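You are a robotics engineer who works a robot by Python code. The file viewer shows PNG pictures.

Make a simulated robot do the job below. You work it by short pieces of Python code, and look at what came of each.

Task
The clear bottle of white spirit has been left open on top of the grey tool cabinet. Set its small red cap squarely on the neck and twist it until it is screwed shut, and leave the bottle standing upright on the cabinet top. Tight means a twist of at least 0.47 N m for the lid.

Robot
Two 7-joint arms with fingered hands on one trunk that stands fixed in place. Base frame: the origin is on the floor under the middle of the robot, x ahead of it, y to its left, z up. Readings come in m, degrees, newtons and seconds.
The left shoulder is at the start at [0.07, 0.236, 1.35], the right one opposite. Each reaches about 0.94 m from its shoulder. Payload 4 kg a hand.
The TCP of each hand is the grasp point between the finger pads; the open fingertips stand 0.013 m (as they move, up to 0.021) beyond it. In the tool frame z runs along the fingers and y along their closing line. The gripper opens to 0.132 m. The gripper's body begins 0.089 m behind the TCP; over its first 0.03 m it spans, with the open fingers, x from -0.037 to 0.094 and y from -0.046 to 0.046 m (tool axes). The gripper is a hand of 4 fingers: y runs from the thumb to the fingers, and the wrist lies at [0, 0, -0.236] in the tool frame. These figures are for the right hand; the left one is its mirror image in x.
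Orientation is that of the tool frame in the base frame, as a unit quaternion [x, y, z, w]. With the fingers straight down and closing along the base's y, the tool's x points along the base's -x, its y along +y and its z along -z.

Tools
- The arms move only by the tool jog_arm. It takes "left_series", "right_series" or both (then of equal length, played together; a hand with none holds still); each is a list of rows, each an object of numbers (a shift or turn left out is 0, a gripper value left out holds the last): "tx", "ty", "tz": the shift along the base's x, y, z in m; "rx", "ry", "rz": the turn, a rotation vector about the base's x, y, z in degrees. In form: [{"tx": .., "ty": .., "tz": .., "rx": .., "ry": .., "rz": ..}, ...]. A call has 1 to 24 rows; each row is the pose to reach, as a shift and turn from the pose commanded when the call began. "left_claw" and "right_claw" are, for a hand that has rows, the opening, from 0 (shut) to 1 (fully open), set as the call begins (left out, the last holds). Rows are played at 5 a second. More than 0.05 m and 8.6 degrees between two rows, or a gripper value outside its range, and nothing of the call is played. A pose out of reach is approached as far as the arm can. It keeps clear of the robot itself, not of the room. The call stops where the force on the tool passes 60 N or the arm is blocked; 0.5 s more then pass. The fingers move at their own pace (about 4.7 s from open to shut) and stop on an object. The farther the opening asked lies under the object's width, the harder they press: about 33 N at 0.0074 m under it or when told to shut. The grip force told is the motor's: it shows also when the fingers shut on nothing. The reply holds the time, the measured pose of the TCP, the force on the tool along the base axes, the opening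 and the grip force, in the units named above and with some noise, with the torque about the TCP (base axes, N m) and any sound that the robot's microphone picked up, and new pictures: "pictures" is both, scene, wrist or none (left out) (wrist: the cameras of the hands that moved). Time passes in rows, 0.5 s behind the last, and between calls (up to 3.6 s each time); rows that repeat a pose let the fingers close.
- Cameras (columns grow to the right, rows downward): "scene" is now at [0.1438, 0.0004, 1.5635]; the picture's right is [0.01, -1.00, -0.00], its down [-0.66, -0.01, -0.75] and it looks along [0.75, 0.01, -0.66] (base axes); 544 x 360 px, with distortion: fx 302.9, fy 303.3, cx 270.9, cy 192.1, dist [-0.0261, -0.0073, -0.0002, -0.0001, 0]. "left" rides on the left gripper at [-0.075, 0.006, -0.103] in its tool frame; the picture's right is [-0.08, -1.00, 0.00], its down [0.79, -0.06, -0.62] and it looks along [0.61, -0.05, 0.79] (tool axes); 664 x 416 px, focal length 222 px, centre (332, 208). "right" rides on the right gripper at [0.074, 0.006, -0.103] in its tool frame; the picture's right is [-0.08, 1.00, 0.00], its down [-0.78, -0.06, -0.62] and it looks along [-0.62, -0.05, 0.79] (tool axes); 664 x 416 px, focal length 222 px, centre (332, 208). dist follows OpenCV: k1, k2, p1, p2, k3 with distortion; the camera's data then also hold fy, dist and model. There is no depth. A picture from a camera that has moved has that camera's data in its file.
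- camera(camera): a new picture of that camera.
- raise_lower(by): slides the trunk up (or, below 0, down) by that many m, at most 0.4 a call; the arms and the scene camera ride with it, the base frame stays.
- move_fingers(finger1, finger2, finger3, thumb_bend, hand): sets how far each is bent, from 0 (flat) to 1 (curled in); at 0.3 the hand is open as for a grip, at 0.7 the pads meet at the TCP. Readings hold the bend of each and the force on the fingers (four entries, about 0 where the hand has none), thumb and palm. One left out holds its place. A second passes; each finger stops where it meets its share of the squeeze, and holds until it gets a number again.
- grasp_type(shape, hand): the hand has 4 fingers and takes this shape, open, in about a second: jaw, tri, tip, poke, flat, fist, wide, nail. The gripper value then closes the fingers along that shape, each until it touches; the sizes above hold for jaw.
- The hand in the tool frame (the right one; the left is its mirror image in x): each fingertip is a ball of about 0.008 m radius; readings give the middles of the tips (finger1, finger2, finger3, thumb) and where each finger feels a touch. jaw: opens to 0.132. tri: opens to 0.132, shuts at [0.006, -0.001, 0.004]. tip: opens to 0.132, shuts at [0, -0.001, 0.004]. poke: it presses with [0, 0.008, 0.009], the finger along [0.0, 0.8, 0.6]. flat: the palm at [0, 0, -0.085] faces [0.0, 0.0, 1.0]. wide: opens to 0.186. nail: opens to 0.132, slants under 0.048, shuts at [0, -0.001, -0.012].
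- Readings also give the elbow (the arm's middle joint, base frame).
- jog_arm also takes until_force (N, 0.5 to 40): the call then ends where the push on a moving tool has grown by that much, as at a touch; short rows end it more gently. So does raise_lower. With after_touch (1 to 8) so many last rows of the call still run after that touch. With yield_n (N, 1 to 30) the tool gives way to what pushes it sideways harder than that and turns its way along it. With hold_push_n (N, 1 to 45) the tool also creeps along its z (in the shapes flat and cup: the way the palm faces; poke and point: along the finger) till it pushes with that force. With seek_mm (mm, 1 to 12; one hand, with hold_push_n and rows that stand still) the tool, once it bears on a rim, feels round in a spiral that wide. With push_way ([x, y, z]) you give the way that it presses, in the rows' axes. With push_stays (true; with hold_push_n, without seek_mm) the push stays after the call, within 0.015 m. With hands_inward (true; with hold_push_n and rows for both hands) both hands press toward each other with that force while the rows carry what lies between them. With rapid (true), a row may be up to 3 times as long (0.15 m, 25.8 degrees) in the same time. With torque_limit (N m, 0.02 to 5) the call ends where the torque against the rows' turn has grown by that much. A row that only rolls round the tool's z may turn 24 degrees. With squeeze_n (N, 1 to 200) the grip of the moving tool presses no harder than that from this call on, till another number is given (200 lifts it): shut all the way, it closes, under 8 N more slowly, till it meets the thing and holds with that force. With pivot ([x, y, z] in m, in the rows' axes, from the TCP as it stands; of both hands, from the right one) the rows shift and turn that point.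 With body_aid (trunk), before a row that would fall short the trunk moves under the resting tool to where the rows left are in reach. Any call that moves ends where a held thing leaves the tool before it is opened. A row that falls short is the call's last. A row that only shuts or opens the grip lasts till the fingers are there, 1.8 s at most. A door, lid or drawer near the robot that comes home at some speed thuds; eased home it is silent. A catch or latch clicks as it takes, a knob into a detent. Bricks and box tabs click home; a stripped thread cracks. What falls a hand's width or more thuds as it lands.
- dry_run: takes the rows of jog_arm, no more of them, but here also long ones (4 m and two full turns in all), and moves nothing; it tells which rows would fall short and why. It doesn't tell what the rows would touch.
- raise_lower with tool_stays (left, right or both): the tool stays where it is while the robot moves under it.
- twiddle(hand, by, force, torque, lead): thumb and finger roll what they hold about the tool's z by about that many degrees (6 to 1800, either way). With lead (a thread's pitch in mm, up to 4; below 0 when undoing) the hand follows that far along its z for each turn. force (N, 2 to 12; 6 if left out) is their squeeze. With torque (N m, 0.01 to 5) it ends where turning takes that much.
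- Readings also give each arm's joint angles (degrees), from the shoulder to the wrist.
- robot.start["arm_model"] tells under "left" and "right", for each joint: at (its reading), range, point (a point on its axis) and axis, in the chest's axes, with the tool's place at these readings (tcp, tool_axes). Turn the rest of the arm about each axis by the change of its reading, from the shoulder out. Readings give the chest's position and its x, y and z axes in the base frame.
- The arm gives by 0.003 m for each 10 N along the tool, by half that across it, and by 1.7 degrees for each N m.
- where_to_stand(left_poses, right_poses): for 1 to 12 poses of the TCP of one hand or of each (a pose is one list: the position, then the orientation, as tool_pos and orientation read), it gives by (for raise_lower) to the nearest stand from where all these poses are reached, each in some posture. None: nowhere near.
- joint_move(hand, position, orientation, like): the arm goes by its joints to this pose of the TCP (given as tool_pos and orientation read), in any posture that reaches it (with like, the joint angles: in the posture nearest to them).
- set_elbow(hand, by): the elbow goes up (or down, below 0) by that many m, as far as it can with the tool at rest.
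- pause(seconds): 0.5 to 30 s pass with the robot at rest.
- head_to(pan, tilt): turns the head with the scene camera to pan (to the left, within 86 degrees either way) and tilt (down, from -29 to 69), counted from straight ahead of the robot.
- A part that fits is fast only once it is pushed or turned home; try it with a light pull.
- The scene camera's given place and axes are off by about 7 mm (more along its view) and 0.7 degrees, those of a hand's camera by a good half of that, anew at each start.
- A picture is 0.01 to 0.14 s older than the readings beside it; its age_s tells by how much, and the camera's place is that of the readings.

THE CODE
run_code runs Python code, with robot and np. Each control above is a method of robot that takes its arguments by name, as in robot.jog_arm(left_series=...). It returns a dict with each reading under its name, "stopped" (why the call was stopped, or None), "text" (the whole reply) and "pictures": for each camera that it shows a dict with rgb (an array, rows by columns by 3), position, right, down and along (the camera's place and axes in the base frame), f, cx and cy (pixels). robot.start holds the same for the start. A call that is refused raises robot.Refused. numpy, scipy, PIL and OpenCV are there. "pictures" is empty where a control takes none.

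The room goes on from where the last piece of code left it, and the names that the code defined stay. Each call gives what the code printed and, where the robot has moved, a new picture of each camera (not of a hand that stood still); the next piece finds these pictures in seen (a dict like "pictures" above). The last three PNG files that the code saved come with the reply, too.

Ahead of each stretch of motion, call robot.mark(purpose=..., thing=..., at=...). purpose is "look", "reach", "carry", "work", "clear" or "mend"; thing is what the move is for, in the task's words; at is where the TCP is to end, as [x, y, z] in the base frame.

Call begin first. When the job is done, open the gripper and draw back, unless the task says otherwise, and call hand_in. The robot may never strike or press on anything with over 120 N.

Request:
begin()

```text
The code runs in /workdir/runs/start0.
time: 0.0
left_tool_pos: [0.4048, 0.0734, 1.3494]
left_orientation: [0.001, 1.0, -0.001, -0.001]
left_force: [-0.6, 0.5, -0.2]
left_wrist_torque: [0.01, 0.02, -0.03]
left_grip_width: 0.132
left_finger_force: 0.0
left_shape: jaw
left_bend: [0.3, 0.3, 0.3, 0.3]
left_finger forces: [0.0, 0.0, 0.1, 0.0, 0.1, 0.0]
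left_fingertips: [[-0.0227, 0.0737, 0.0047], [-0.0002, 0.0745, 0.0052], [0.0234, 0.0738, 0.0053], [-0.0001, -0.0765, 0.0044]]
left_joint angles: [156.5, 19.6, -115.5, 109.3, -69.2, 58.2, -93.7]
left_elbow: [0.2163, 0.3263, 1.6537]
right_tool_pos: [0.3542, -0.2082, 1.3274]
right_orientation: [0.001, 1.0, 0.0, -0.001]
right_force: [0.4, -0.2, 0.4]
right_wrist_torque: [-0.04, 0.03, -0.02]
right_grip_width: 0.1318
right_finger_force: 0.2
right_shape: jaw
right_bend: [0.3, 0.3, 0.3, 0.3]
right_finger forces: [0.0, 0.0, 0.1, 0.1, 0.0, 0.0]
right_fingertips: [[0.0233, 0.0746, 0.0046], [0.0004, 0.0745, 0.0062], [-0.023, 0.0737, 0.0041], [-0.0005, -0.0749, 0.0041]]
right_joint angles: [-4.6, 145.0, 44.2, 128.1, -63.1, 58.5, 79.2]
right_elbow: [0.1168, -0.4161, 1.6453]
trunk travel left (down, up): [-0.829, 0.111]
chest position: [0.003, -0.0004, 1.3502]
chest axes: [[1.0, -0.0002, -0.0023], [0.0002, 1.0, 0.0005], [0.0023, -0.0005, 1.0]]
head pan, tilt: [0.8, 41.4]
at 0 s; pictures: scene, right, left
```

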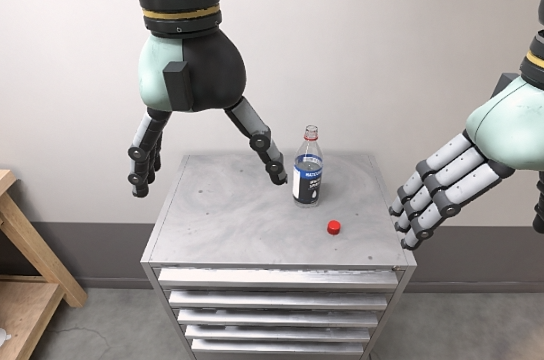

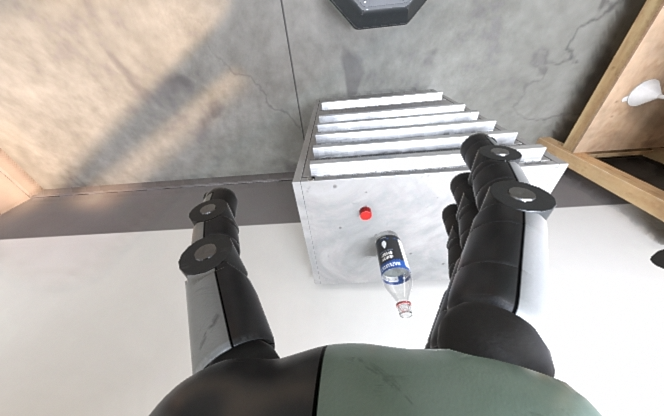

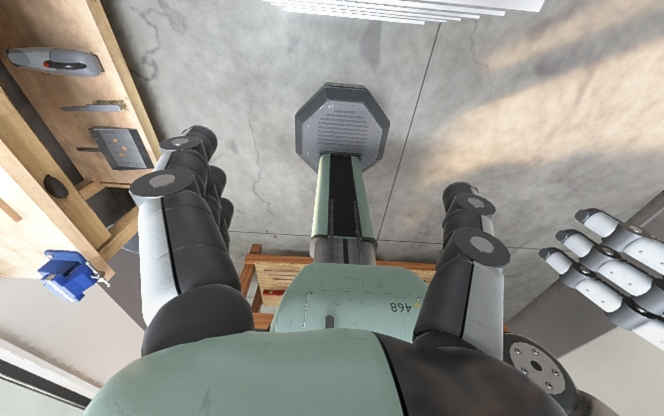

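```python
import numpy as np, cv2
from PIL import Image
P=robot.start["pictures"]
for k,v in P.items():
    print(k,{a:(b if a!='rgb' else b.shape) for a,b in v.items()})
print(robot.start.keys())
print(robot.start["arm_model"])
def crop(p,box,s,name):
    im=Image.fromarray(p['rgb']).crop(box)
    im=im.resize((im.width*s,im.height*s),Image.BICUBIC); im.save(name)
crop(P['scene'],(270,110,370,250),7,'a.png')
crop(P['right'],(340,190,440,330),7,'b.png')
```

```text
scene {'position': array([1.4380e-01, 4.0000e-04, 1.5635e+00]), 'right': array([ 1.360e-02, -9.999e-01, -5.000e-04]), 'down': array([-0.6623, -0.0086, -0.7492]), 'along': array([ 0.7491,  0.0105, -0.6624]), 'f': 302.9, 'cx': 270.9, 'cy': 192.1, 'fy': 303.3, 'dist': array([-0.0261, -0.0073, -0.0002, -0.0001,  0.    ]), 'model': 'radial', 'age_s': 0.027, 'rgb': (360, 544, 3)}
right {'position': array([ 0.2801, -0.2029,  1.43  ]), 'right': array([7.770e-02, 9.969e-01, 5.000e-04]), 'down': array([ 0.7867, -0.0616,  0.6143]), 'along': array([ 0.6125, -0.0473, -0.789 ]), 'f': 222.5, 'cx': 332.0, 'cy': 208.0, 'age_s': 0.03, 'rgb': (416, 664, 3)}
left {'position': array([0.4791, 0.0784, 1.4509]), 'right': array([ 0.0778, -0.9969, -0.0024]), 'down': array([-0.7845, -0.0627,  0.617 ]), 'along': array([-0.6152, -0.0461, -0.787 ]), 'f': 222.5, 'cx': 332.0, 'cy': 208.0, 'age_s': 0.026, 'rgb': (416, 664, 3)}
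dict_keys(['stopped', 'text', 'time', 'left_tool_pos', 'left_orientation', 'left_force', 'left_wrist_torque', 'left_grip_width', 'left_finger_force', 'left_shape', 'left_bend', 'left_finger forces', 'left_fingertips', 'left_joint angles', 'left_elbow', 'right_tool_pos', 'right_orientation', 'right_force', 'right_wrist_torque', 'right_grip_width', 'right_finger_force', 'right_shape', 'right_bend', 'right_finger forces', 'right_fingertips', 'right_joint angles', 'right_elbow', 'trunk travel left (down, up)', 'chest position', 'chest axes', 'head pan, tilt', 'pictures', 'arm_model'])
{'left': {'at': [156.55, 19.56, -115.48, 109.35, -69.18, 58.24, -93.68], 'range': [[-66.0, 170.0], [-23.0, 147.0], [-147.0, 147.0], [2.0, 144.0], [-84.0, 84.0], [-115.0, 115.0], [-172.0, 172.0]], 'point': [[0.067, 0.1629, 0.0003], [0.067, 0.2362, 0.0003], [0.1058, 0.2711, 0.0905], [0.2127, 0.3259, 0.3042], [0.3305, 0.0711, 0.2791], [0.3973, 0.0753, 0.238], [0.3975, 0.0753, 0.183]], 'axis': [[0.0, -1.0, 0.0005], [-0.9183, 0.0002, 0.3959], [-0.3731, -0.3353, -0.8651], [0.7719, 0.4051, -0.4899], [-0.5225, -0.0346, -0.8519], [-0.0641, 0.9979, -0.0012], [-0.0033, 0.001, 1.0]], 'slides': [False, False, False, False, False, False, False], 'tcp': [0.3981, 0.0751, 0.0017], 'tool_axes': [[-1.0, 0.0002, -0.0033], [0.0002, 1.0, -0.001], [0.0033, -0.001, -1.0]]}, 'right': {'at': [-4.6, 144.99, 44.24, 128.08, -63.13, 58.53, 79.17], 'range': [[-66.0, 170.0], [-23.0, 147.0], [-147.0, 147.0], [2.0, 144.0], [-84.0, 84.0], [-115.0, 115.0], [-172.0, 172.0]], 'point': [[0.067, -0.1616, 0.0005], [0.067, -0.2348, 0.0005], [0.0736, -0.2946, 0.0857], [0.1125, -0.416, 0.2951], [0.2819, -0.194, 0.2564], [0.3478, -0.2066, 0.2156], [0.3479, -0.2066, 0.1606]], 'axis': [[0.0, -1.0, 0.0005], [-0.997, 0.0, 0.0779], [0.0638, -0.5732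, 0.8169], [-0.6636, 0.587, 0.4638], [0.5099, -0.0986, 0.8545], [0.1883, 0.9821, 0.001], [0.0032, 0.0004, -1.0]], 'slides': [False, False, False, False, False, False, False], 'tcp': [0.3485, -0.2065, -0.0207], 'tool_axes': [[-1.0, 0.0004, -0.0032], [0.0004, 1.0, 0.0004], [0.0032, 0.0004, -1.0]]}}
at 0 s; pictures: a.png, b.png
```

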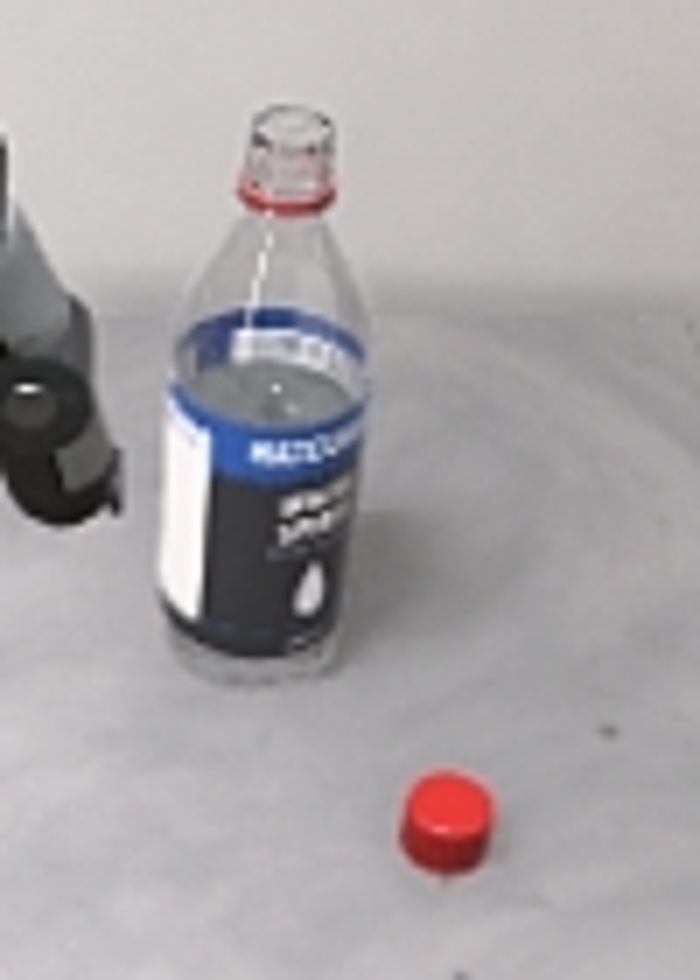

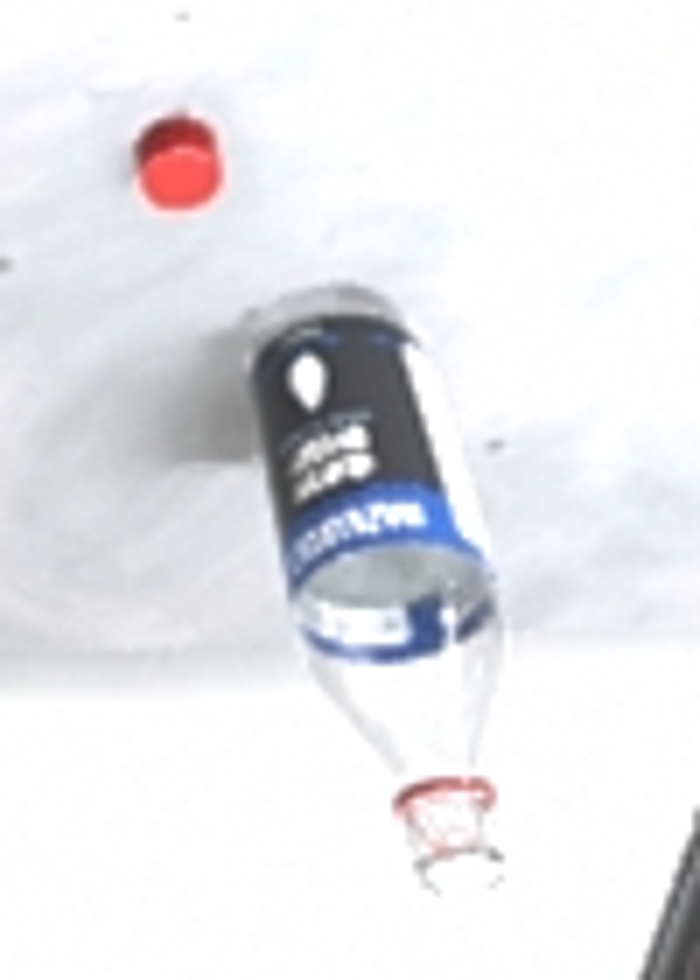

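```python
from scipy.spatial.transform import Rotation as R
def ray(p,u,v):
    if 'dist' in p:
        K=np.array([[p['f'],0,p['cx']],[0,p['fy'],p['cy']],[0,0,1]])
        x,y=cv2.undistortPoints(np.array([[[u,v]]],float),K,np.array(p['dist']))[0,0]
    else:
        x,y=(u-p['cx'])/p['f'],(v-p['cy'])/p['f']
    d=p['along']+x*p['right']+y*p['down']
    return np.array(p['position']),d/np.linalg.norm(d)
def proj(p,X):
    d=np.atleast_2d(X)-p['position']
    c=np.stack([d@p['right'],d@p['down'],d@p['along']],1)
    K=np.array([[p['f'],0,p['cx']],[0,p.get('fy',p['f']),p['cy']],[0,0,1]])
    return cv2.projectPoints(c,np.zeros(3),np.zeros(3),K,np.array(p.get('dist',np.zeros(5)),float))[0][:,0]
def tri(*rs):
    A=np.zeros((3,3));b=np.zeros(3)
    for o,d in rs:
        M=np.eye(3)-np.outer(d,d);A+=M;b+=M@o
    X=np.linalg.solve(A,b)
    return X.round(4),[round(float(np.linalg.norm(np.cross(X-o,d))),4) for o,d in rs]
def onz(r,z):
    o,d=r;return (o+d*(z-o[2])/d[2]).round(4)
S,Rr=P['scene'],P['right']
print('cap',tri(ray(S,333.6,224.1),ray(Rr,365.4,214.9)))
print('neck',tri(ray(S,311.5,127.8),ray(Rr,405.4,314.1)))
print('ring',tri(ray(S,310.6,136.5),ray(Rr,403,304.5)))
print('FR',tri(ray(S,416,265),ray(Rr,293,181)))
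print('FL',tri(ray(S,141,262),ray(Rr,567,163)))
print('BR',tri(ray(S,373,153),ray(Rr,314,285)))
crop(S,(120,130,440,300),4,'a.png')
crop(Rr,(280,140,600,310),4,'b.png')
```

```text
cap (array([ 0.6421, -0.1466,  1.0112]), [0.0071, 0.0071])
neck (array([ 0.768, -0.084,  1.201]), [0.0089, 0.0089])
ring (array([ 0.7661, -0.0839,  1.1797]), [0.0082, 0.0082])
FR (array([ 0.5199, -0.3029,  1.0247]), [0.0032, 0.0032])
FL (array([0.5517, 0.307 , 0.9766]), [0.0049, 0.0049])
BR (array([ 0.9561, -0.3175,  1.0012]), [0.0124, 0.0124])
at 0 s; pictures: a.png, b.png
```

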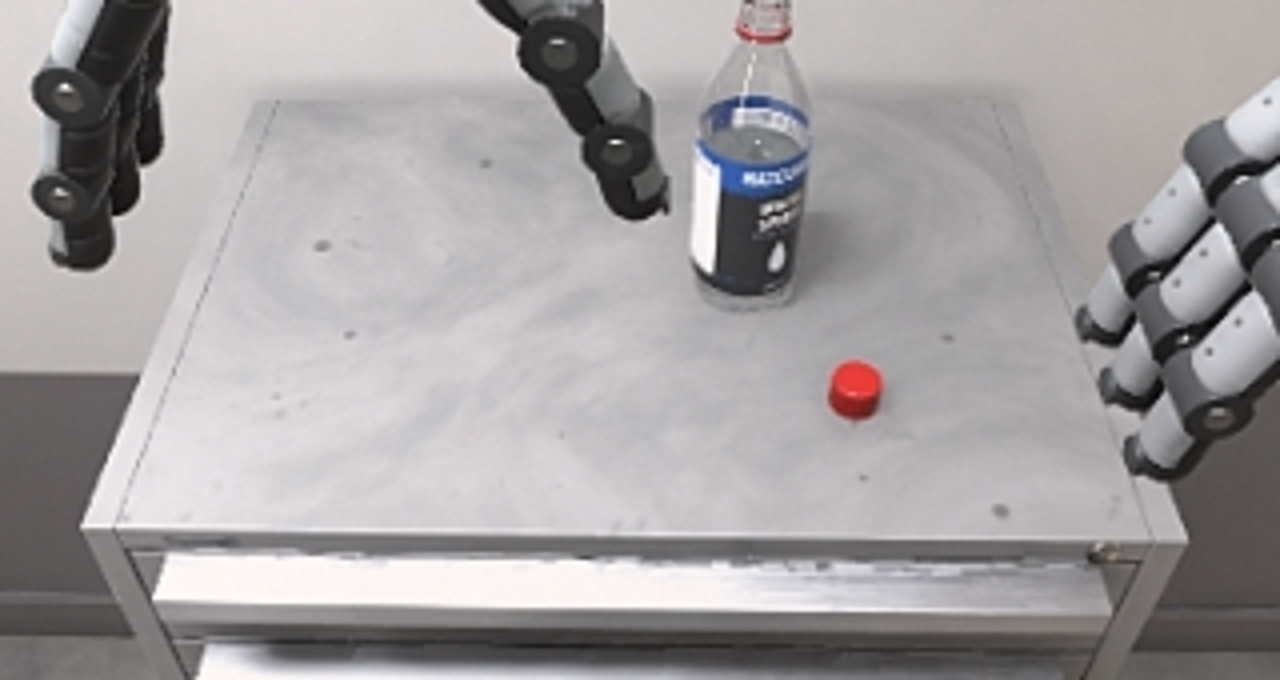

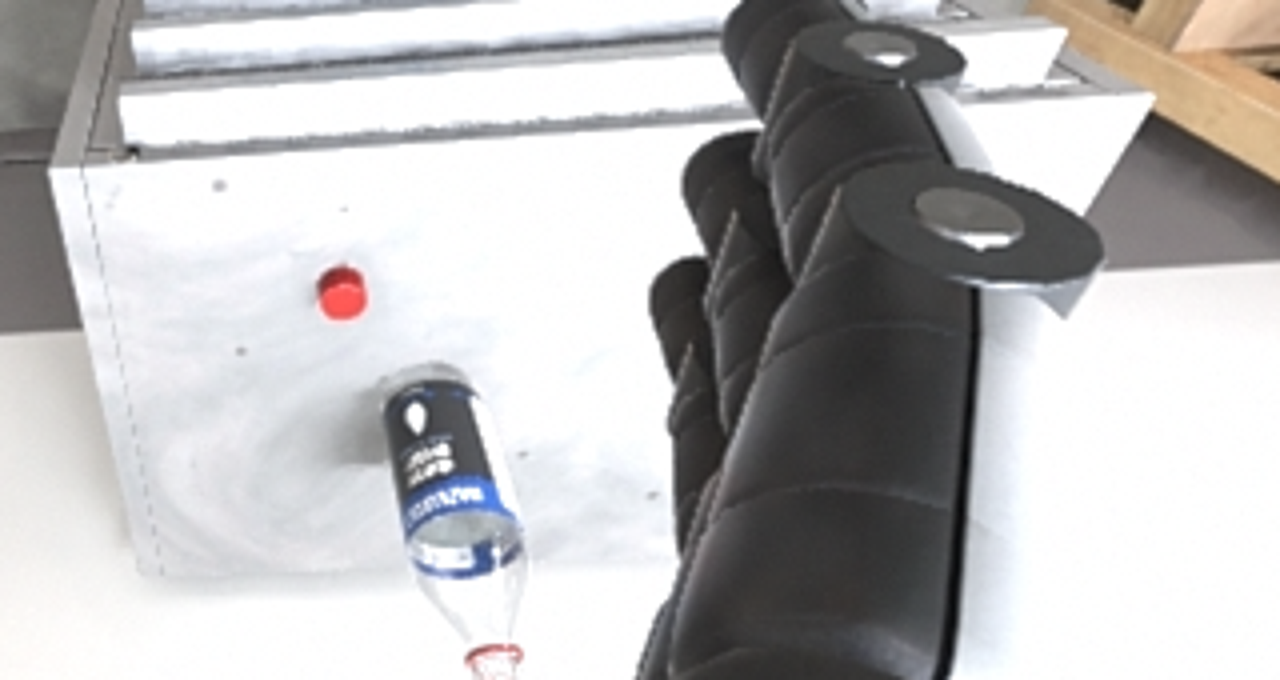

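```python
def Rdown(yaw): return R.from_euler('z',yaw,degrees=True)*R.from_quat([0,1,0,0])
def Rside(a,pitch=0):
    a=np.radians(a);p=np.radians(pitch)
    z=np.array([np.cos(a)*np.cos(p),np.sin(a)*np.cos(p),-np.sin(p)]);y=np.array([-np.sin(a),np.cos(a),0]);x=np.cross(y,z)
    return R.from_matrix(np.stack([x,y,z],1))
for x in (0.78,0.74,0.70,0.66):
    r=robot.where_to_stand(right_poses=[[x,-0.084,1.24]+list(Rdown(0).as_quat()),[x,-0.084,1.19]+list(Rdown(0).as_quat())])
    print(x,r['text'])
for a in (-20,-45,-60,-90):
    r=robot.where_to_stand(left_poses=[[0.78,-0.084,1.07]+list(Rside(a).as_quat())])
    print(a,r['text'])
AM=robot.start['arm_model']
def fk(hand,q,chest=None,allpts=False):
    m=AM[hand];Rm=np.eye(3);t=np.zeros(3);pts=[]
    for i in range(7):
        p=np.array(m['point'][i]);ax=np.array(m['axis'][i]);ax=ax/np.linalg.norm(ax)
        pts.append(Rm@p+t)
        Ri=R.from_rotvec(ax*np.radians(q[i]-m['at'][i])).as_matrix()
        t=t+Rm@(p-Ri@p);Rm=Rm@Ri
    c=np.array(robot.start['chest position'] if chest is None else chest);A=np.array(robot.start['chest axes']).T
    pos=c+A@(Rm@np.array(m['tcp'])+t);ori=A@Rm@np.array(m['tool_axes']).T
    if allpts: return pos,ori,[c+A@p for p in pts]
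    return pos,ori
print(fk('right',robot.start['right_joint angles']))
print(fk('left',robot.start['left_joint angles']))
print(fk('right',[0,0,0,2,0,0,0],allpts=True))
```

```text
0.78 by: None
0.74 by: None
0.7 by: 0.1
0.66 by: 0.1
-20 by: -0.1
-45 by: -0.2
-60 by: -0.2
-90 by: None
(array([ 0.35146054, -0.20707511,  1.32837975]), array([[-1.00000692e+00,  1.07180018e-03,  8.60718464e-04],
       [ 1.07220397e-03,  9.99999539e-01,  6.17982435e-04],
       [-8.60315840e-04,  6.18084428e-04, -1.00000741e+00]]))
(array([0.40158773, 0.07476891, 1.35101005]), array([[-1.00000742e+00, -5.59912310e-04,  1.04951231e-03],
       [-5.56988278e-04,  9.99999452e-01, -1.45258158e-03],
       [-1.04860238e-03, -1.45336456e-03, -1.00000711e+00]]))
(array([ 0.09078204, -0.23523545,  0.40727439]), array([[ 1.52806796e-04,  9.99391956e-01,  3.49491936e-02],
       [ 1.00000533e+00, -1.52473201e-04, -8.15281377e-05],
       [-7.58943532e-05,  3.49478539e-02, -9.99397058e-01]]), [array([ 0.06996883, -0.16201365,  1.3504651 ]), array([ 0.06995713, -0.23521365,  1.35042861]), array([ 0.0699012 , -0.23520972,  1.24612762]), array([ 0.10129751, -0.23527166,  1.00299364]), array([ 0.07966792, -0.23523178,  0.72190531]), array([ 0.08242563, -0.23523226,  0.64342831]), array([ 0.08441828, -0.23520084,  0.58846419])])
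at 0 s; pictures: scene
```

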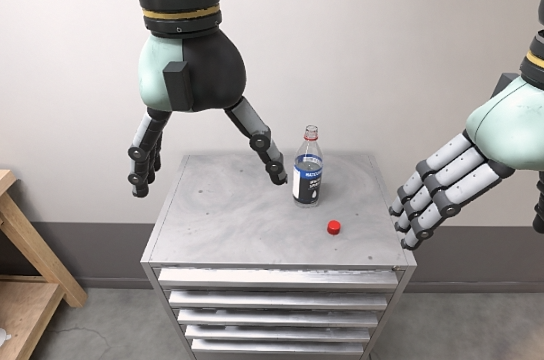

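```python
from scipy.optimize import least_squares
def ik(hand,pos,Rt,q0,dz=0,w=1e-5):
    rg=np.array(AM[hand]['range']);ch=np.array(robot.start['chest position'])+[0,0,dz]
    Rt=Rt.as_matrix();q0=np.clip(q0,rg[:,0]+.1,rg[:,1]-.1)
    def f(q):
        p,o=fk(hand,q,ch)
        return np.r_[p-pos,0.3*R.from_matrix(o@Rt.T).as_rotvec(),w*(q-q0)]
    s=least_squares(f,q0,bounds=(rg[:,0],rg[:,1]),max_nfev=60)
    return s.x,np.linalg.norm(s.fun[:6]),fk(hand,s.x,ch,True)[2][3]
def sols(hand,pos,Rt,dz=0,n=14):
    rg=np.array(AM[hand]['range']);rs=np.random.RandomState(0);out=[]
    for i in range(n):
        q,e,el=ik(hand,np.array(pos),Rt,rs.uniform(rg[:,0],rg[:,1]),dz)
        if e<1e-3: out.append((round(float(np.min(np.minimum(q-rg[:,0],rg[:,1]-q))),1),q.round(0).tolist(),el.round(2).tolist()))
    return sorted(out,reverse=True)
for a in (-30,-50):
  for p in ([0.775,-0.084,1.07],[0.63,-0.02,1.07]):
    print('L',a,p)
    for s in sols('left',p,Rside(a))[:5]: print('   ',s)
for p in ([0.642,-0.147,1.01],[0.63,-0.02,1.21]):
    print('R',p)
    for s in sols('right',p,Rdown(0))[:5]: print('   ',s)
```

```text
L -30 [0.775, -0.084, 1.07]
    (35.7, [44.0, 13.0, -67.0, 71.0, 19.0, -11.0, 134.0], [0.32, 0.28, 1.11])
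    (27.2, [51.0, 15.0, -80.0, 70.0, 26.0, -14.0, 145.0], [0.34, 0.3, 1.14])
    (0.0, [87.0, 3.0, -147.0, 68.0, 41.0, -43.0, -159.0], [0.42, 0.23, 1.3])
    (0.0, [80.0, 8.0, -134.0, 68.0, 41.0, -36.0, -172.0], [0.41, 0.26, 1.27])
    (0.0, [80.0, 8.0, -134.0, 68.0, 41.0, -36.0, -172.0], [0.41, 0.26, 1.27])
L -30 [0.63, -0.02, 1.07]
    (39.2, [44.0, 34.0, -89.0, 104.0, 41.0, -24.0, 133.0], [0.28, 0.41, 1.13])
    (38.4, [26.0, 30.0, -65.0, 106.0, 27.0, -19.0, 122.0], [0.22, 0.39, 1.07])
    (22.7, [-1.0, -0.0, -18.0, 106.0, -12.0, -16.0, 93.0], [0.1, 0.22, 1.0])
    (0.0, [-4.0, -23.0, 3.0, 105.0, -34.0, -21.0, 76.0], [0.08, 0.1, 1.03])
    (0.0, [-4.0, -23.0, 3.0, 105.0, -34.0, -21.0, 76.0], [0.08, 0.1, 1.03])
L -50 [0.775, -0.084, 1.07]
    (22.3, [55.0, 18.0, -77.0, 63.0, 9.0, 12.0, 150.0], [0.35, 0.31, 1.16])
    (10.1, [62.0, 18.0, -92.0, 61.0, 20.0, 10.0, 162.0], [0.37, 0.32, 1.19])
    (4.5, [37.0, -18.0, 22.0, 53.0, -53.0, -19.0, 69.0], [0.29, 0.14, 1.1])
    (4.5, [37.0, -19.0, 22.0, 53.0, -53.0, -19.0, 69.0], [0.29, 0.14, 1.1])
    (0.0, [76.0, 13.0, -127.0, 57.0, 41.0, -2.0, -172.0], [0.4, 0.29, 1.25])
L -50 [0.63, -0.02, 1.07]
    (25.5, [48.0, 42.0, -85.0, 100.0, 20.0, -1.0, 146.0], [0.28, 0.44, 1.17])
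    (24.5, [50.0, 42.0, -88.0, 100.0, 22.0, -1.0, 147.0], [0.29, 0.44, 1.17])
    (11.2, [9.0, -12.0, 11.0, 95.0, -61.0, -17.0, 94.0], [0.16, 0.17, 1.02])
    (10.7, [9.0, -12.0, 11.0, 95.0, -61.0, -18.0, 94.0], [0.16, 0.17, 1.02])
    (0.0, [13.0, -23.0, 25.0, 93.0, -72.0, -26.0, 87.0], [0.17, 0.11, 1.04])
R [0.642, -0.147, 1.01]
    (0.0, [91.0, 17.0, -98.0, 60.0, -84.0, 4.0, 43.0], [0.41, -0.31, 1.35])
    (0.0, [91.0, 17.0, -98.0, 60.0, -84.0, 4.0, 43.0], [0.41, -0.31, 1.35])
    (0.0, [91.0, 17.0, -98.0, 60.0, -84.0, 4.0, 43.0], [0.41, -0.31, 1.35])
R [0.63, -0.02, 1.21]
at 0 s; pictures: none, as the robot has not moved
```

```python
qR=np.array(robot.start['right_joint angles'])
for dz in (0.1,0,-0.1,-0.2):
  for p in ([0.642,-0.147,1.01],[0.62,-0.02,1.21]):
    print('R',dz,p)
    for s in sols('right',p,Rdown(0),dz,n=24)[:3]: print('   ',s)
    q=qR.copy()
    for t in np.linspace(0,1,12):
        q,e,el=ik('right',np.array(robot.start['right_tool_pos'])*(1-t)+t*np.array(p),Rdown(0),q,dz*t)
    print('   cont',q.round(0),round(e,4),el.round(2))
d=np.array([0.642,-0.147,1.01])-robot.start['right_tool_pos']
print(robot.dry_run(right_series=[dict(tx=d[0],ty=d[1],tz=d[2]+0.12),dict(tx=d[0],ty=d[1],tz=d[2])])['text'])
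d=np.array([0.62,-0.02,1.21])-robot.start['right_tool_pos']
print(robot.dry_run(right_series=[dict(tx=d[0],ty=d[1]-.1,tz=d[2])])['text'])
```

```text
R 0.1 [0.642, -0.147, 1.01]
    (9.9, [35.0, -6.0, -5.0, 70.0, -7.0, -105.0, -76.0], [0.29, -0.2, 1.18])
    (9.8, [35.0, -6.0, -3.0, 70.0, -14.0, -105.0, -71.0], [0.29, -0.2, 1.18])
    (9.7, [35.0, -4.0, -13.0, 69.0, 18.0, -105.0, -95.0], [0.3, -0.21, 1.19])
   cont [-66. 147.  38. 100. -36.  10.  65.] 0.1289 [ 0.36 -0.41  1.55]
R 0.1 [0.62, -0.02, 1.21]
    (0.0, [106.0, 1.0, -107.0, 59.0, -84.0, 22.0, 56.0], [0.41, -0.21, 1.53])
    (0.0, [106.0, 1.0, -107.0, 59.0, -84.0, 22.0, 56.0], [0.41, -0.21, 1.53])
   cont [-66. 147.  69. 102. -62.  15.  72.] 0.126 [ 0.36 -0.4   1.57]
R 0 [0.642, -0.147, 1.01]
    (0.0, [91.0, 17.0, -98.0, 60.0, -84.0, 4.0, 43.0], [0.41, -0.31, 1.35])
    (0.0, [91.0, 17.0, -98.0, 60.0, -84.0, 4.0, 43.0], [0.41, -0.31, 1.35])
    (0.0, [91.0, 17.0, -98.0, 60.0, -84.0, 4.0, 43.0], [0.41, -0.31, 1.35])
   cont [-66. 147.  51.  96. -52.  15.  63.] 0.0877 [ 0.36 -0.4   1.46]
R 0 [0.62, -0.02, 1.21]
   cont [-66. 147.  82.  98. -75.  18.  69.] 0.1241 [ 0.35 -0.4   1.47]
R -0.1 [0.642, -0.147, 1.01]
    (0.0, [106.0, 16.0, -109.0, 64.0, -84.0, 20.0, 46.0], [0.4, -0.3, 1.34])
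    (0.0, [106.0, 16.0, -109.0, 64.0, -84.0, 20.0, 46.0], [0.4, -0.3, 1.34])
    (0.0, [106.0, 16.0, -109.0, 64.0, -84.0, 20.0, 46.0], [0.4, -0.3, 1.34])
   cont [-66. 147.  65.  91. -69.  18.  58.] 0.0681 [ 0.36 -0.4   1.36]
R -0.1 [0.62, -0.02, 1.21]
    (1.0, [137.0, -13.0, -146.0, 55.0, -62.0, 73.0, 62.0], [0.32, -0.14, 1.48])
   cont [-59. 147.  87.  96. -81.  24.  68.] 0.1381 [ 0.34 -0.4   1.41]
R -0.2 [0.642, -0.147, 1.01]
    (0.0, [130.0, -22.0, 147.0, 67.0, 69.0, 49.0, 145.0], [0.34, -0.12, 1.34])
    (0.0, [130.0, -22.0, 147.0, 67.0, 69.0, 49.0, 145.0], [0.34, -0.12, 1.34])
    (0.0, [128.0, -23.0, 143.0, 65.0, 74.0, 46.0, 148.0], [0.34, -0.12, 1.33])
   cont [-66. 147.  79.  86. -84.  19.  53.] 0.0698 [ 0.35 -0.4   1.27]
R -0.2 [0.62, -0.02, 1.21]
   cont [-50. 147.  86.  92. -82.  32.  67.] 0.1613 [ 0.31 -0.4   1.35]
right hand would fall short: row 1, 2 (row 1: joint 2, 5 at its end (1 is at the shoulder); short by 0.168 m and 1.0 degrees; another posture of the arm reaches the last pose; with body_aid the robot looks for a place from which the rows are in reach)
right fingertips at the last pose, as now bent (base frame): [[0.618, -0.072, 1.006], [0.641, -0.072, 1.006], [0.664, -0.072, 1.006], [0.641, -0.221, 1.006]]
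right hand would fall short: row 1 (row 1: joint 2, 5 at its end (1 is at the shoulder); short by 0.174 m and 0.0 degrees; another posture of the arm reaches the last pose; with body_aid the robot looks for a place from which the rows are in reach)
right fingertips at the last pose, as now bent (base frame): [[0.596, -0.045, 1.206], [0.619, -0.045, 1.206], [0.642, -0.045, 1.206], [0.619, -0.194, 1.206]]
at 0 s; pictures: scene
```

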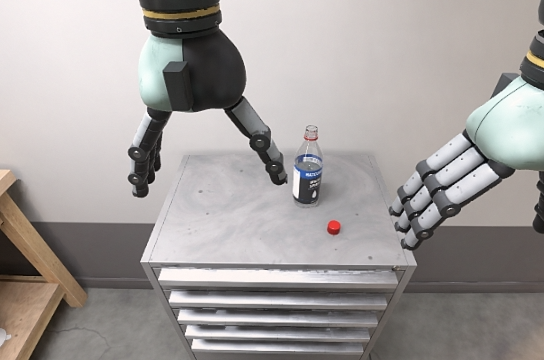

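```python
from scipy.optimize import minimize
CH=np.array(robot.start['chest position']);CA=np.array(robot.start['chest axes']).T
MM={h:dict(p=np.array(m['point']),a=np.array(m['axis'])/np.linalg.norm(m['axis'],axis=1)[:,None],at=np.array(m['at']),rg=np.array(m['range']),tcp=np.array(m['tcp']),T=np.array(m['tool_axes']).T) for h,m in AM.items()}
for h in MM:
    MM[h]['K']=[np.array([[0,-a[2],a[1]],[a[2],0,-a[0]],[-a[1],a[0],0]]) for a in MM[h]['a']]
def fkj(h,q,dz=0):
    m=MM[h];Rm=CA.copy();t=CH+[0,0,dz];ps=[];ax=[]
    for i in range(7):
        p=m['p'][i];K=m['K'][i];th=np.radians(q[i]-m['at'][i])
        ps.append(Rm@p+t);ax.append(Rm@m['a'][i])
        Ri=np.eye(3)+np.sin(th)*K+(1-np.cos(th))*K@K
        t=t+Rm@(p-Ri@p);Rm=Rm@Ri
    pos=Rm@m['tcp']+t;ps=np.array(ps);ax=np.array(ax)
    return pos,Rm@m['T'],np.r_[np.cross(ax,pos-ps).T,ax.T],ps
def ikd(h,pos,q,dz,zdir=np.array([0,0,-1.]),Rt=None,it=60):
    rg=MM[h]['rg'];q=np.array(q,float)
    for k in range(it):
        p,o,J,ps=fkj(h,q,dz)
        e=np.r_[pos-p,0.3*(np.cross(o[:,2],zdir) if Rt is None else R.from_matrix(Rt.as_matrix()@o.T).as_rotvec())]
        if np.linalg.norm(e)<1e-4:break
        J=J.copy();J[3:]*=0.3
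        dq=np.degrees(J.T@np.linalg.solve(J@J.T+1e-4*np.eye(6),e))
        q=q+dq*min(1,25/np.abs(dq).max())
    q=(q+180)%360-180
    ok=np.linalg.norm(e)<1e-3 and (Rt is not None or o[:,2]@zdir>0)
    return q,ok,ps[3]
def fam(h,pos,dz,n=400):
    rs=np.random.RandomState(1);rg=MM[h]['rg'];best={}
    for i in range(n):
        q,ok,el=ikd(h,np.array(pos),rs.uniform(rg[:,0],rg[:,1]),dz,it=30)
        if not ok: continue
        mg=np.min(np.minimum(q-rg[:,0],rg[:,1]-q)[:6])
        key=(q[5]>0,int(np.sign(q[2])) if abs(q[2])>60 else 0)
        if mg>-3 and (key not in best or mg>best[key][0]): best[key]=(round(float(mg),1),q[:6].round(0).tolist(),el.round(2).tolist())
    return sorted(best.values(),reverse=True)
import time;t0=time.time()
for dz in (0.11,0.0):
  for p in ([0.642,-0.147,1.01],[0.642,-0.147,1.12],[0.60,-0.08,1.23],[0.65,-0.08,1.23],[0.70,-0.08,1.23],[0.70,-0.2,1.23]):
    print(dz,p,fam('right',p,dz,150))
print(time.time()-t0)
```

```text
0.11 [0.642, -0.147, 1.01] [(22.7, [90.0, 12.0, -123.0, 58.0, -61.0, 17.0], [0.42, -0.28, 1.44]), (11.3, [34.0, -5.0, -6.0, 69.0, -5.0, -104.0], [0.29, -0.2, 1.19]), (8.7, [80.0, 14.0, -99.0, 51.0, -75.0, -1.0], [0.41, -0.29, 1.4]), (-1.3, [98.0, -24.0, 144.0, 63.0, 44.0, 27.0], [0.39, -0.11, 1.48])]
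0.11 [0.642, -0.147, 1.12] [(20.1, [104.0, 14.0, -126.0, 68.0, -64.0, 25.0], [0.41, -0.29, 1.53]), (-2.2, [113.0, -25.0, 149.0, 73.0, 48.0, 33.0], [0.38, -0.1, 1.56])]
0.11 [0.6, -0.08, 1.23] [(19.4, [119.0, 9.0, -126.0, 80.0, -65.0, 34.0], [0.38, -0.27, 1.61])]
0.11 [0.65, -0.08, 1.23] [(14.8, [114.0, 3.0, -128.0, 61.0, -69.0, 38.0], [0.4, -0.23, 1.59])]
0.11 [0.7, -0.08, 1.23] [(3.9, [108.0, -10.0, -143.0, 34.0, -70.0, 56.0], [0.4, -0.16, 1.54])]
0.11 [0.7, -0.2, 1.23] [(10.1, [110.0, 6.0, -135.0, 44.0, -74.0, 44.0], [0.4, -0.25, 1.56]), (3.5, [113.0, -12.0, 143.0, 48.0, 67.0, 48.0], [0.4, -0.18, 1.57])]
0.0 [0.642, -0.147, 1.01] [(20.1, [104.0, 14.0, -126.0, 68.0, -64.0, 25.0], [0.41, -0.29, 1.42]), (-2.2, [113.0, -25.0, 149.0, 73.0, 48.0, 33.0], [0.38, -0.1, 1.45])]
0.0 [0.642, -0.147, 1.12] [(11.5, [115.0, 13.0, -124.0, 69.0, -73.0, 32.0], [0.39, -0.29, 1.48])]
0.0 [0.6, -0.08, 1.23] [(10.9, [135.0, 4.0, -136.0, 78.0, -59.0, 52.0], [0.33, -0.24, 1.58])]
0.0 [0.65, -0.08, 1.23] [(10.0, [126.0, -3.0, -137.0, 55.0, -72.0, 56.0], [0.36, -0.2, 1.53])]
0.0 [0.7, -0.08, 1.23] []
0.0 [0.7, -0.2, 1.23] []
7.145061731338501
at 0 s; pictures: none, as the robot has not moved
```

```python
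def best_ik(h,pos,Rt,dz,seed,n=40,spread=25,w7=1):
    rs=np.random.RandomState(2);rg=MM[h]['rg'];b=None
    for i in range(n):
        q,ok,el=ikd(h,np.array(pos),np.array(seed)+rs.randn(7)*spread,dz,Rt=Rt)
        if ok:
            mg=np.min(np.minimum(q-rg[:,0],rg[:,1]-q))
            if b is None or mg>b[0]: b=(round(mg,1),q.round(1),el.round(3))
    return b
qL=np.array(robot.start['left_joint angles'])
np.set_printoptions(suppress=True,linewidth=160)
for p in ([0.60,0.03,1.13],[0.775,-0.084,1.07],[0.61,-0.06,1.07]):
  for a in (-30,-40,-50):
    print(p,a,best_ik('left',p,Rside(a),0.1,[44,20,-70,80,20,-10,130]))
bL=best_ik('left',[0.60,0.03,1.13],Rside(-35),0.1,[44,20,-70,80,20,-10,130])
for t in np.linspace(0,1,11):
    p,o,J,ps=fkj('left',qL*(1-t)+bL[1]*t,0.1);print(p.round(3),o[:,2].round(2),ps[3].round(2))
for tgt in ([0.55,-0.2,1.3],[0.62,-0.16,1.16]):
  bR=best_ik('right',tgt,Rdown(0),0.1,[110,10,-126,70,-65,30,55]);print(bR)
  for t in np.linspace(0,1,11):
    p,o,J,ps=fkj('right',qR*(1-t)+bR[1]*t,0.1);print(p.round(3),o[:,2].round(2),ps[3].round(2))
```

```text
[0.6, 0.03, 1.13] -30 (np.float64(37.9), array([ 36.9,  40.8, -87.8, 106.1,  43.7, -15.6, 131.6]), array([0.241, 0.439, 1.225]))
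[0.6, 0.03, 1.13] -40 (np.float64(38.9), array([ 27. ,  43.3, -68.8, 105.1,  22.4,  -3.1, 132.9]), array([0.204, 0.453, 1.212]))
[0.6, 0.03, 1.13] -50 (np.float64(43.0), array([  9.4,  31.2, -30.7, 101. , -16.8,   7.4, 120.8]), array([0.147, 0.402, 1.153]))
[0.775, -0.084, 1.07] -30 (np.float64(28.4), array([ 43.4,   5.4, -76.4,  49.4,  28.8,   1.9, 142.4]), array([0.315, 0.238, 1.202]))
[0.775, -0.084, 1.07] -40 (np.float64(30.3), array([ 43.6,   7.3, -69.3,  47.6,  16.2,  14.5, 138.9]), array([0.318, 0.251, 1.206]))
[0.775, -0.084, 1.07] -50 (np.float64(29.7), array([ 47.7,   6.7, -69.8,  39.3,   8.1,  27.8, 140.4]), array([0.335, 0.247, 1.224]))
[0.61, -0.06, 1.07] -30 (np.float64(45.4), array([ 26. ,  22.4, -76.4,  89.1,  38.4,  -8.5, 123.2]), array([0.222, 0.34 , 1.155]))
[0.61, -0.06, 1.07] -40 (np.float64(48.0), array([ 23.1,  25.4, -66.2,  89.6,  21. ,   0.7, 124. ]), array([0.21 , 0.359, 1.155]))
[0.61, -0.06, 1.07] -50 (np.float64(48.9), array([ 21.8,  25.9, -56.3,  87. ,   3.3,   9.8, 122.9]), array([0.207, 0.364, 1.156]))
[0.402 0.075 1.451] [ 0. -0. -1.] [0.22 0.33 1.75]
[0.42  0.023 1.401] [-0.07 -0.17 -0.98] [0.27 0.34 1.71]
[ 0.427 -0.032  1.361] [-0.16 -0.37 -0.91] [0.32 0.35 1.66]
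[ 0.43  -0.085  1.336] [-0.22 -0.58 -0.79] [0.36 0.36 1.6 ]
[ 0.438 -0.128  1.324] [-0.24 -0.76 -0.6 ] [0.38 0.38 1.54]
[ 0.456 -0.156  1.32 ] [-0.18 -0.9  -0.39] [0.38 0.39 1.47]
[ 0.486 -0.164  1.313] [-0.05 -0.98 -0.18] [0.37 0.4  1.41]
[ 0.525 -0.148  1.295] [ 0.15 -0.99 -0.01] [0.35 0.41 1.35]
[ 0.565 -0.109  1.259] [ 0.39 -0.92  0.08] [0.32 0.43 1.3 ]
[ 0.593 -0.049  1.202] [ 0.63 -0.77  0.08] [0.28 0.44 1.25]
[0.6  0.03 1.13] [ 0.82 -0.57  0.  ] [0.23 0.45 1.22]
(np.float64(13.8), array([ 133.9,   27.4, -128.9,   96.5,  -70.2,   36. ,   62.1]), array([ 0.314, -0.373,  1.658]))
[ 0.351 -0.207  1.428] [ 0.  0. -1.] [ 0.12 -0.42  1.74]
[ 0.374 -0.274  1.456] [ 0.14  0.21 -0.97] [ 0.06 -0.48  1.7 ]
[ 0.387 -0.326  1.456] [ 0.24  0.41 -0.88] [ 0.03 -0.53  1.63]
[ 0.404 -0.347  1.432] [ 0.29  0.58 -0.76] [ 0.03 -0.56  1.56]
[ 0.43  -0.332  1.399] [ 0.26  0.72 -0.64] [ 0.06 -0.58  1.49]
[ 0.457 -0.284  1.369] [ 0.16  0.81 -0.57] [ 0.12 -0.58  1.45]
[ 0.476 -0.219  1.344] [ 0.02  0.82 -0.57] [ 0.19 -0.56  1.44]
[ 0.486 -0.159  1.32 ] [-0.1   0.75 -0.65] [ 0.26 -0.53  1.47]
[ 0.493 -0.128  1.295] [-0.17  0.58 -0.79] [ 0.3  -0.49  1.52]
[ 0.513 -0.141  1.28 ] [-0.13  0.33 -0.94] [ 0.32 -0.43  1.58]
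[ 0.55 -0.2   1.3 ] [ 0.  0. -1.] [ 0.31 -0.37  1.66]
(np.float64(18.8), array([ 111.8,   18.1, -126.5,   78. ,  -65.2,   26.1,   59. ]), array([ 0.391, -0.319,  1.559]))
[ 0.351 -0.207  1.428] [ 0.  0. -1.] [ 0.12 -0.42  1.74]
[ 0.388 -0.275  1.455] [ 0.14  0.24 -0.96] [ 0.07 -0.48  1.7 ]
[ 0.413 -0.335  1.449] [ 0.26  0.44 -0.86] [ 0.04 -0.53  1.63]
[ 0.439 -0.367  1.412] [ 0.32  0.6  -0.73] [ 0.05 -0.57  1.55]
[ 0.472 -0.357  1.357] [ 0.3   0.73 -0.62] [ 0.08 -0.58  1.48]
[ 0.505 -0.306  1.301] [ 0.21  0.81 -0.55] [ 0.14 -0.58  1.43]
[ 0.529 -0.231  1.252] [ 0.07  0.83 -0.55] [ 0.21 -0.55  1.4 ]
[ 0.54  -0.156  1.209] [-0.07  0.77 -0.63] [ 0.28 -0.51  1.41]
[ 0.546 -0.112  1.169] [-0.16  0.61 -0.77] [ 0.34 -0.45  1.44]
[ 0.568 -0.113  1.144] [-0.15  0.35 -0.93] [ 0.38 -0.39  1.5 ]
[ 0.62 -0.16  1.16] [ 0. -0. -1.] [ 0.39 -0.32  1.56]
at 0 s; pictures: none, as the robot has not moved
```

```python
LOG=[dict(pics=P,r=robot.start)]
aL=-45
pL=np.array([0.62,0.07,1.13])
bL=best_ik('left',pL,Rside(aL),0.1,[30,35,-65,95,15,0,130]);print(bL)
robot.mark(purpose='reach',thing='bottle of white spirit',at=pL.tolist())
r=robot.raise_lower(by=0.1);print(r['text'])
LOG.append(dict(pics={c:robot.camera(camera=c)['pictures'][c] for c in ('scene','right')},r=r))
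qq,ok,el=ikd('left',pL,[30,35,-65,95,15,0,130],0.1,Rt=Rside(aL));print(qq,ok,el)
r=robot.joint_move(hand='left',position=pL.tolist(),orientation=Rside(aL).as_quat().tolist(),like=qq.tolist());print(r['text'])
```

```text
(np.float64(43.7), array([  7.8,  31.8, -26.8, 100.3, -15.5,   7. , 121.2]), array([0.139, 0.407, 1.154]))
time: 1.8
left_tool_pos: [0.404, 0.0734, 1.4494]
left_orientation: [0.001, 1.0, -0.001, -0.002]
left_force: [-0.1, 0.4, 0.3]
left_wrist_torque: [0.0, 0.0, 0.01]
left_grip_width: 0.132
left_finger_force: 0.0
left_shape: jaw
left_bend: [0.3, 0.3, 0.3, 0.3]
left_finger forces: [0.0, 0.0, 0.1, 0.1, 0.0, 0.0]
left_fingertips: [[-0.0227, 0.0737, 0.0047], [-0.0002, 0.0745, 0.0052], [0.0234, 0.0738, 0.0053], [-0.0001, -0.0765, 0.0044]]
left_joint angles: [156.5, 19.6, -115.4, 109.3, -69.4, 58.3, -93.8]
left_elbow: [0.2176, 0.3213, 1.7527]
right_tool_pos: [0.3539, -0.2072, 1.4246]
right_orientation: [0.001, 1.0, 0.0, -0.002]
right_force: [0.2, 0.4, 0.0]
right_wrist_torque: [0.03, 0.0, -0.02]
right_grip_width: 0.1318
right_finger_force: 0.0
right_shape: jaw
right_bend: [0.3, 0.3, 0.3, 0.3]
right_finger forces: [0.1, 0.0, 0.0, 0.0, 0.0, 0.0]
right_fingertips: [[0.0233, 0.0746, 0.0046], [0.0004, 0.0745, 0.0062], [-0.023, 0.0737, 0.0041], [-0.0005, -0.0749, 0.0041]]
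right_joint angles: [-4.7, 145.0, 44.2, 128.1, -63.0, 58.5, 79.3]
right_elbow: [0.115, -0.4174, 1.7432]
trunk travel left (down, up): [-0.929, 0.011]
chest position: [0.0048, 0.0001, 1.4499]
chest axes: [[1.0, 0.0, -0.0026], [0.0, 1.0, 0.0005], [0.0026, -0.0005, 1.0]]
head pan, tilt: [0.8, 41.4]
[ 26.94848757  47.05410161 -62.29975312 100.41899032  13.12968531   7.28253247 138.01236554] True [0.19966113 0.47103745 1.22791818]
time: 7.9
left_tool_pos: [0.6202, 0.0698, 1.1293]
left_orientation: [0.271, 0.652, -0.271, 0.654]
left_force: [-1.1, 0.2, -0.1]
left_wrist_torque: [-0.02, 0.03, 0.06]
left_grip_width: 0.1321
left_finger_force: 0.1
left_shape: jaw
left_bend: [0.3, 0.3, 0.3, 0.3]
left_finger forces: [0.0, 0.0, 0.0, 0.0, 0.0, 0.0]
left_fingertips: [[-0.0227, 0.0737, 0.0047], [-0.0002, 0.0745, 0.0052], [0.0234, 0.0738, 0.0053], [-0.0001, -0.0765, 0.0044]]
left_joint angles: [26.3, 47.1, -61.7, 100.9, 13.2, 7.4, 137.5]
left_elbow: [0.1952, 0.4706, 1.2288]
right_tool_pos: [0.3547, -0.2062, 1.4268]
right_orientation: [0.001, 1.0, 0.0, -0.001]
right_force: [-0.5, 0.4, 0.3]
right_wrist_torque: [-0.02, -0.01, -0.02]
right_grip_width: 0.1318
right_finger_force: 0.0
right_shape: jaw
right_bend: [0.3, 0.3, 0.3, 0.3]
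right_finger forces: [0.0, 0.0, 0.0, 0.0, 0.0, 0.1]
right_fingertips: [[0.0233, 0.0746, 0.0046], [0.0004, 0.0745, 0.0062], [-0.023, 0.0737, 0.0041], [-0.0005, -0.0749, 0.0041]]
right_joint angles: [-4.6, 145.0, 44.2, 128.1, -63.1, 58.5, 79.3]
right_elbow: [0.1151, -0.4193, 1.7439]
trunk travel left (down, up): [-0.929, 0.011]
chest position: [0.003, 0.0003, 1.4501]
chest axes: [[1.0, 0.0, -0.0024], [0.0, 1.0, -0.0002], [0.0024, 0.0002, 1.0]]
head pan, tilt: [0.8, 41.4]
at 8 s; pictures: scene, right, left
```

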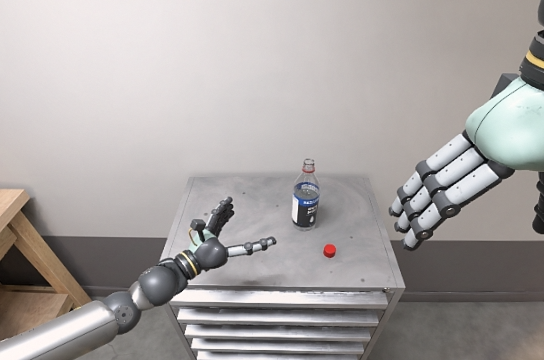

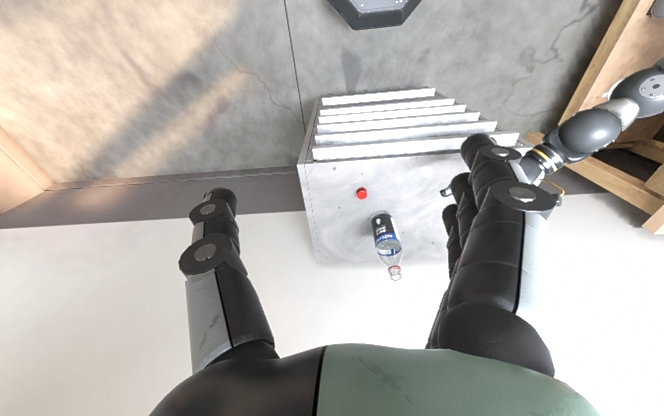

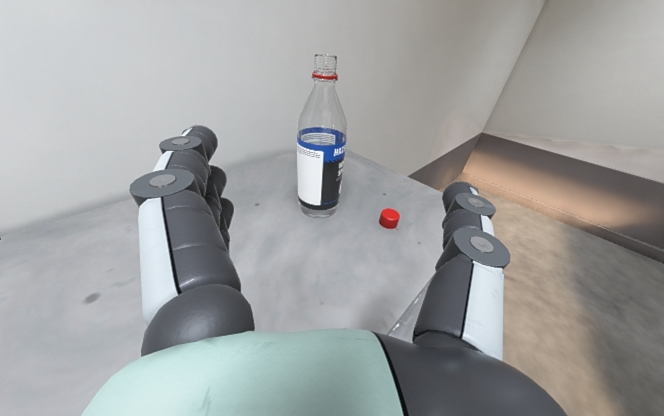

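```python
LOG.append(dict(pics=dict(seen),r=r))
P2=dict(seen)
crop(P2['left'],(280,40,420,240),5,'a.png')
crop(P2['scene'],(275,150,355,270),8,'b.png')
crop(P2['right'],(340,175,420,295),8,'c.png')
def redmask(p):
    a=p['rgb'].astype(float);return (a[...,0]-np.maximum(a[...,1],a[...,2]))/(a[...,0]+20)
for k in P2:
    m=(redmask(P2[k])>0.38).astype(np.uint8)
    n,lab,st,ce=cv2.connectedComponentsWithStats(m)
    print(k,[(st[i].tolist(),ce[i].round(1)) for i in range(1,n) if 15<st[i,4]<600][:8],P2[k]['position'])
```

```text
scene [([324, 244, 12, 14, 132], array([329.2, 250.2]))] [0.1442 0.0015 1.6638]
right [([357, 188, 10, 11, 88], array([361.4, 193.4]))] [ 0.2794 -0.2028  1.5301]
left [([313, 74, 24, 5, 67], array([324.7,  76.5])), ([380, 208, 20, 21, 316], array([389.1, 217.9]))] [0.5522 0.1471 1.2048]
at 8 s; pictures: a.png, b.png, c.png
```

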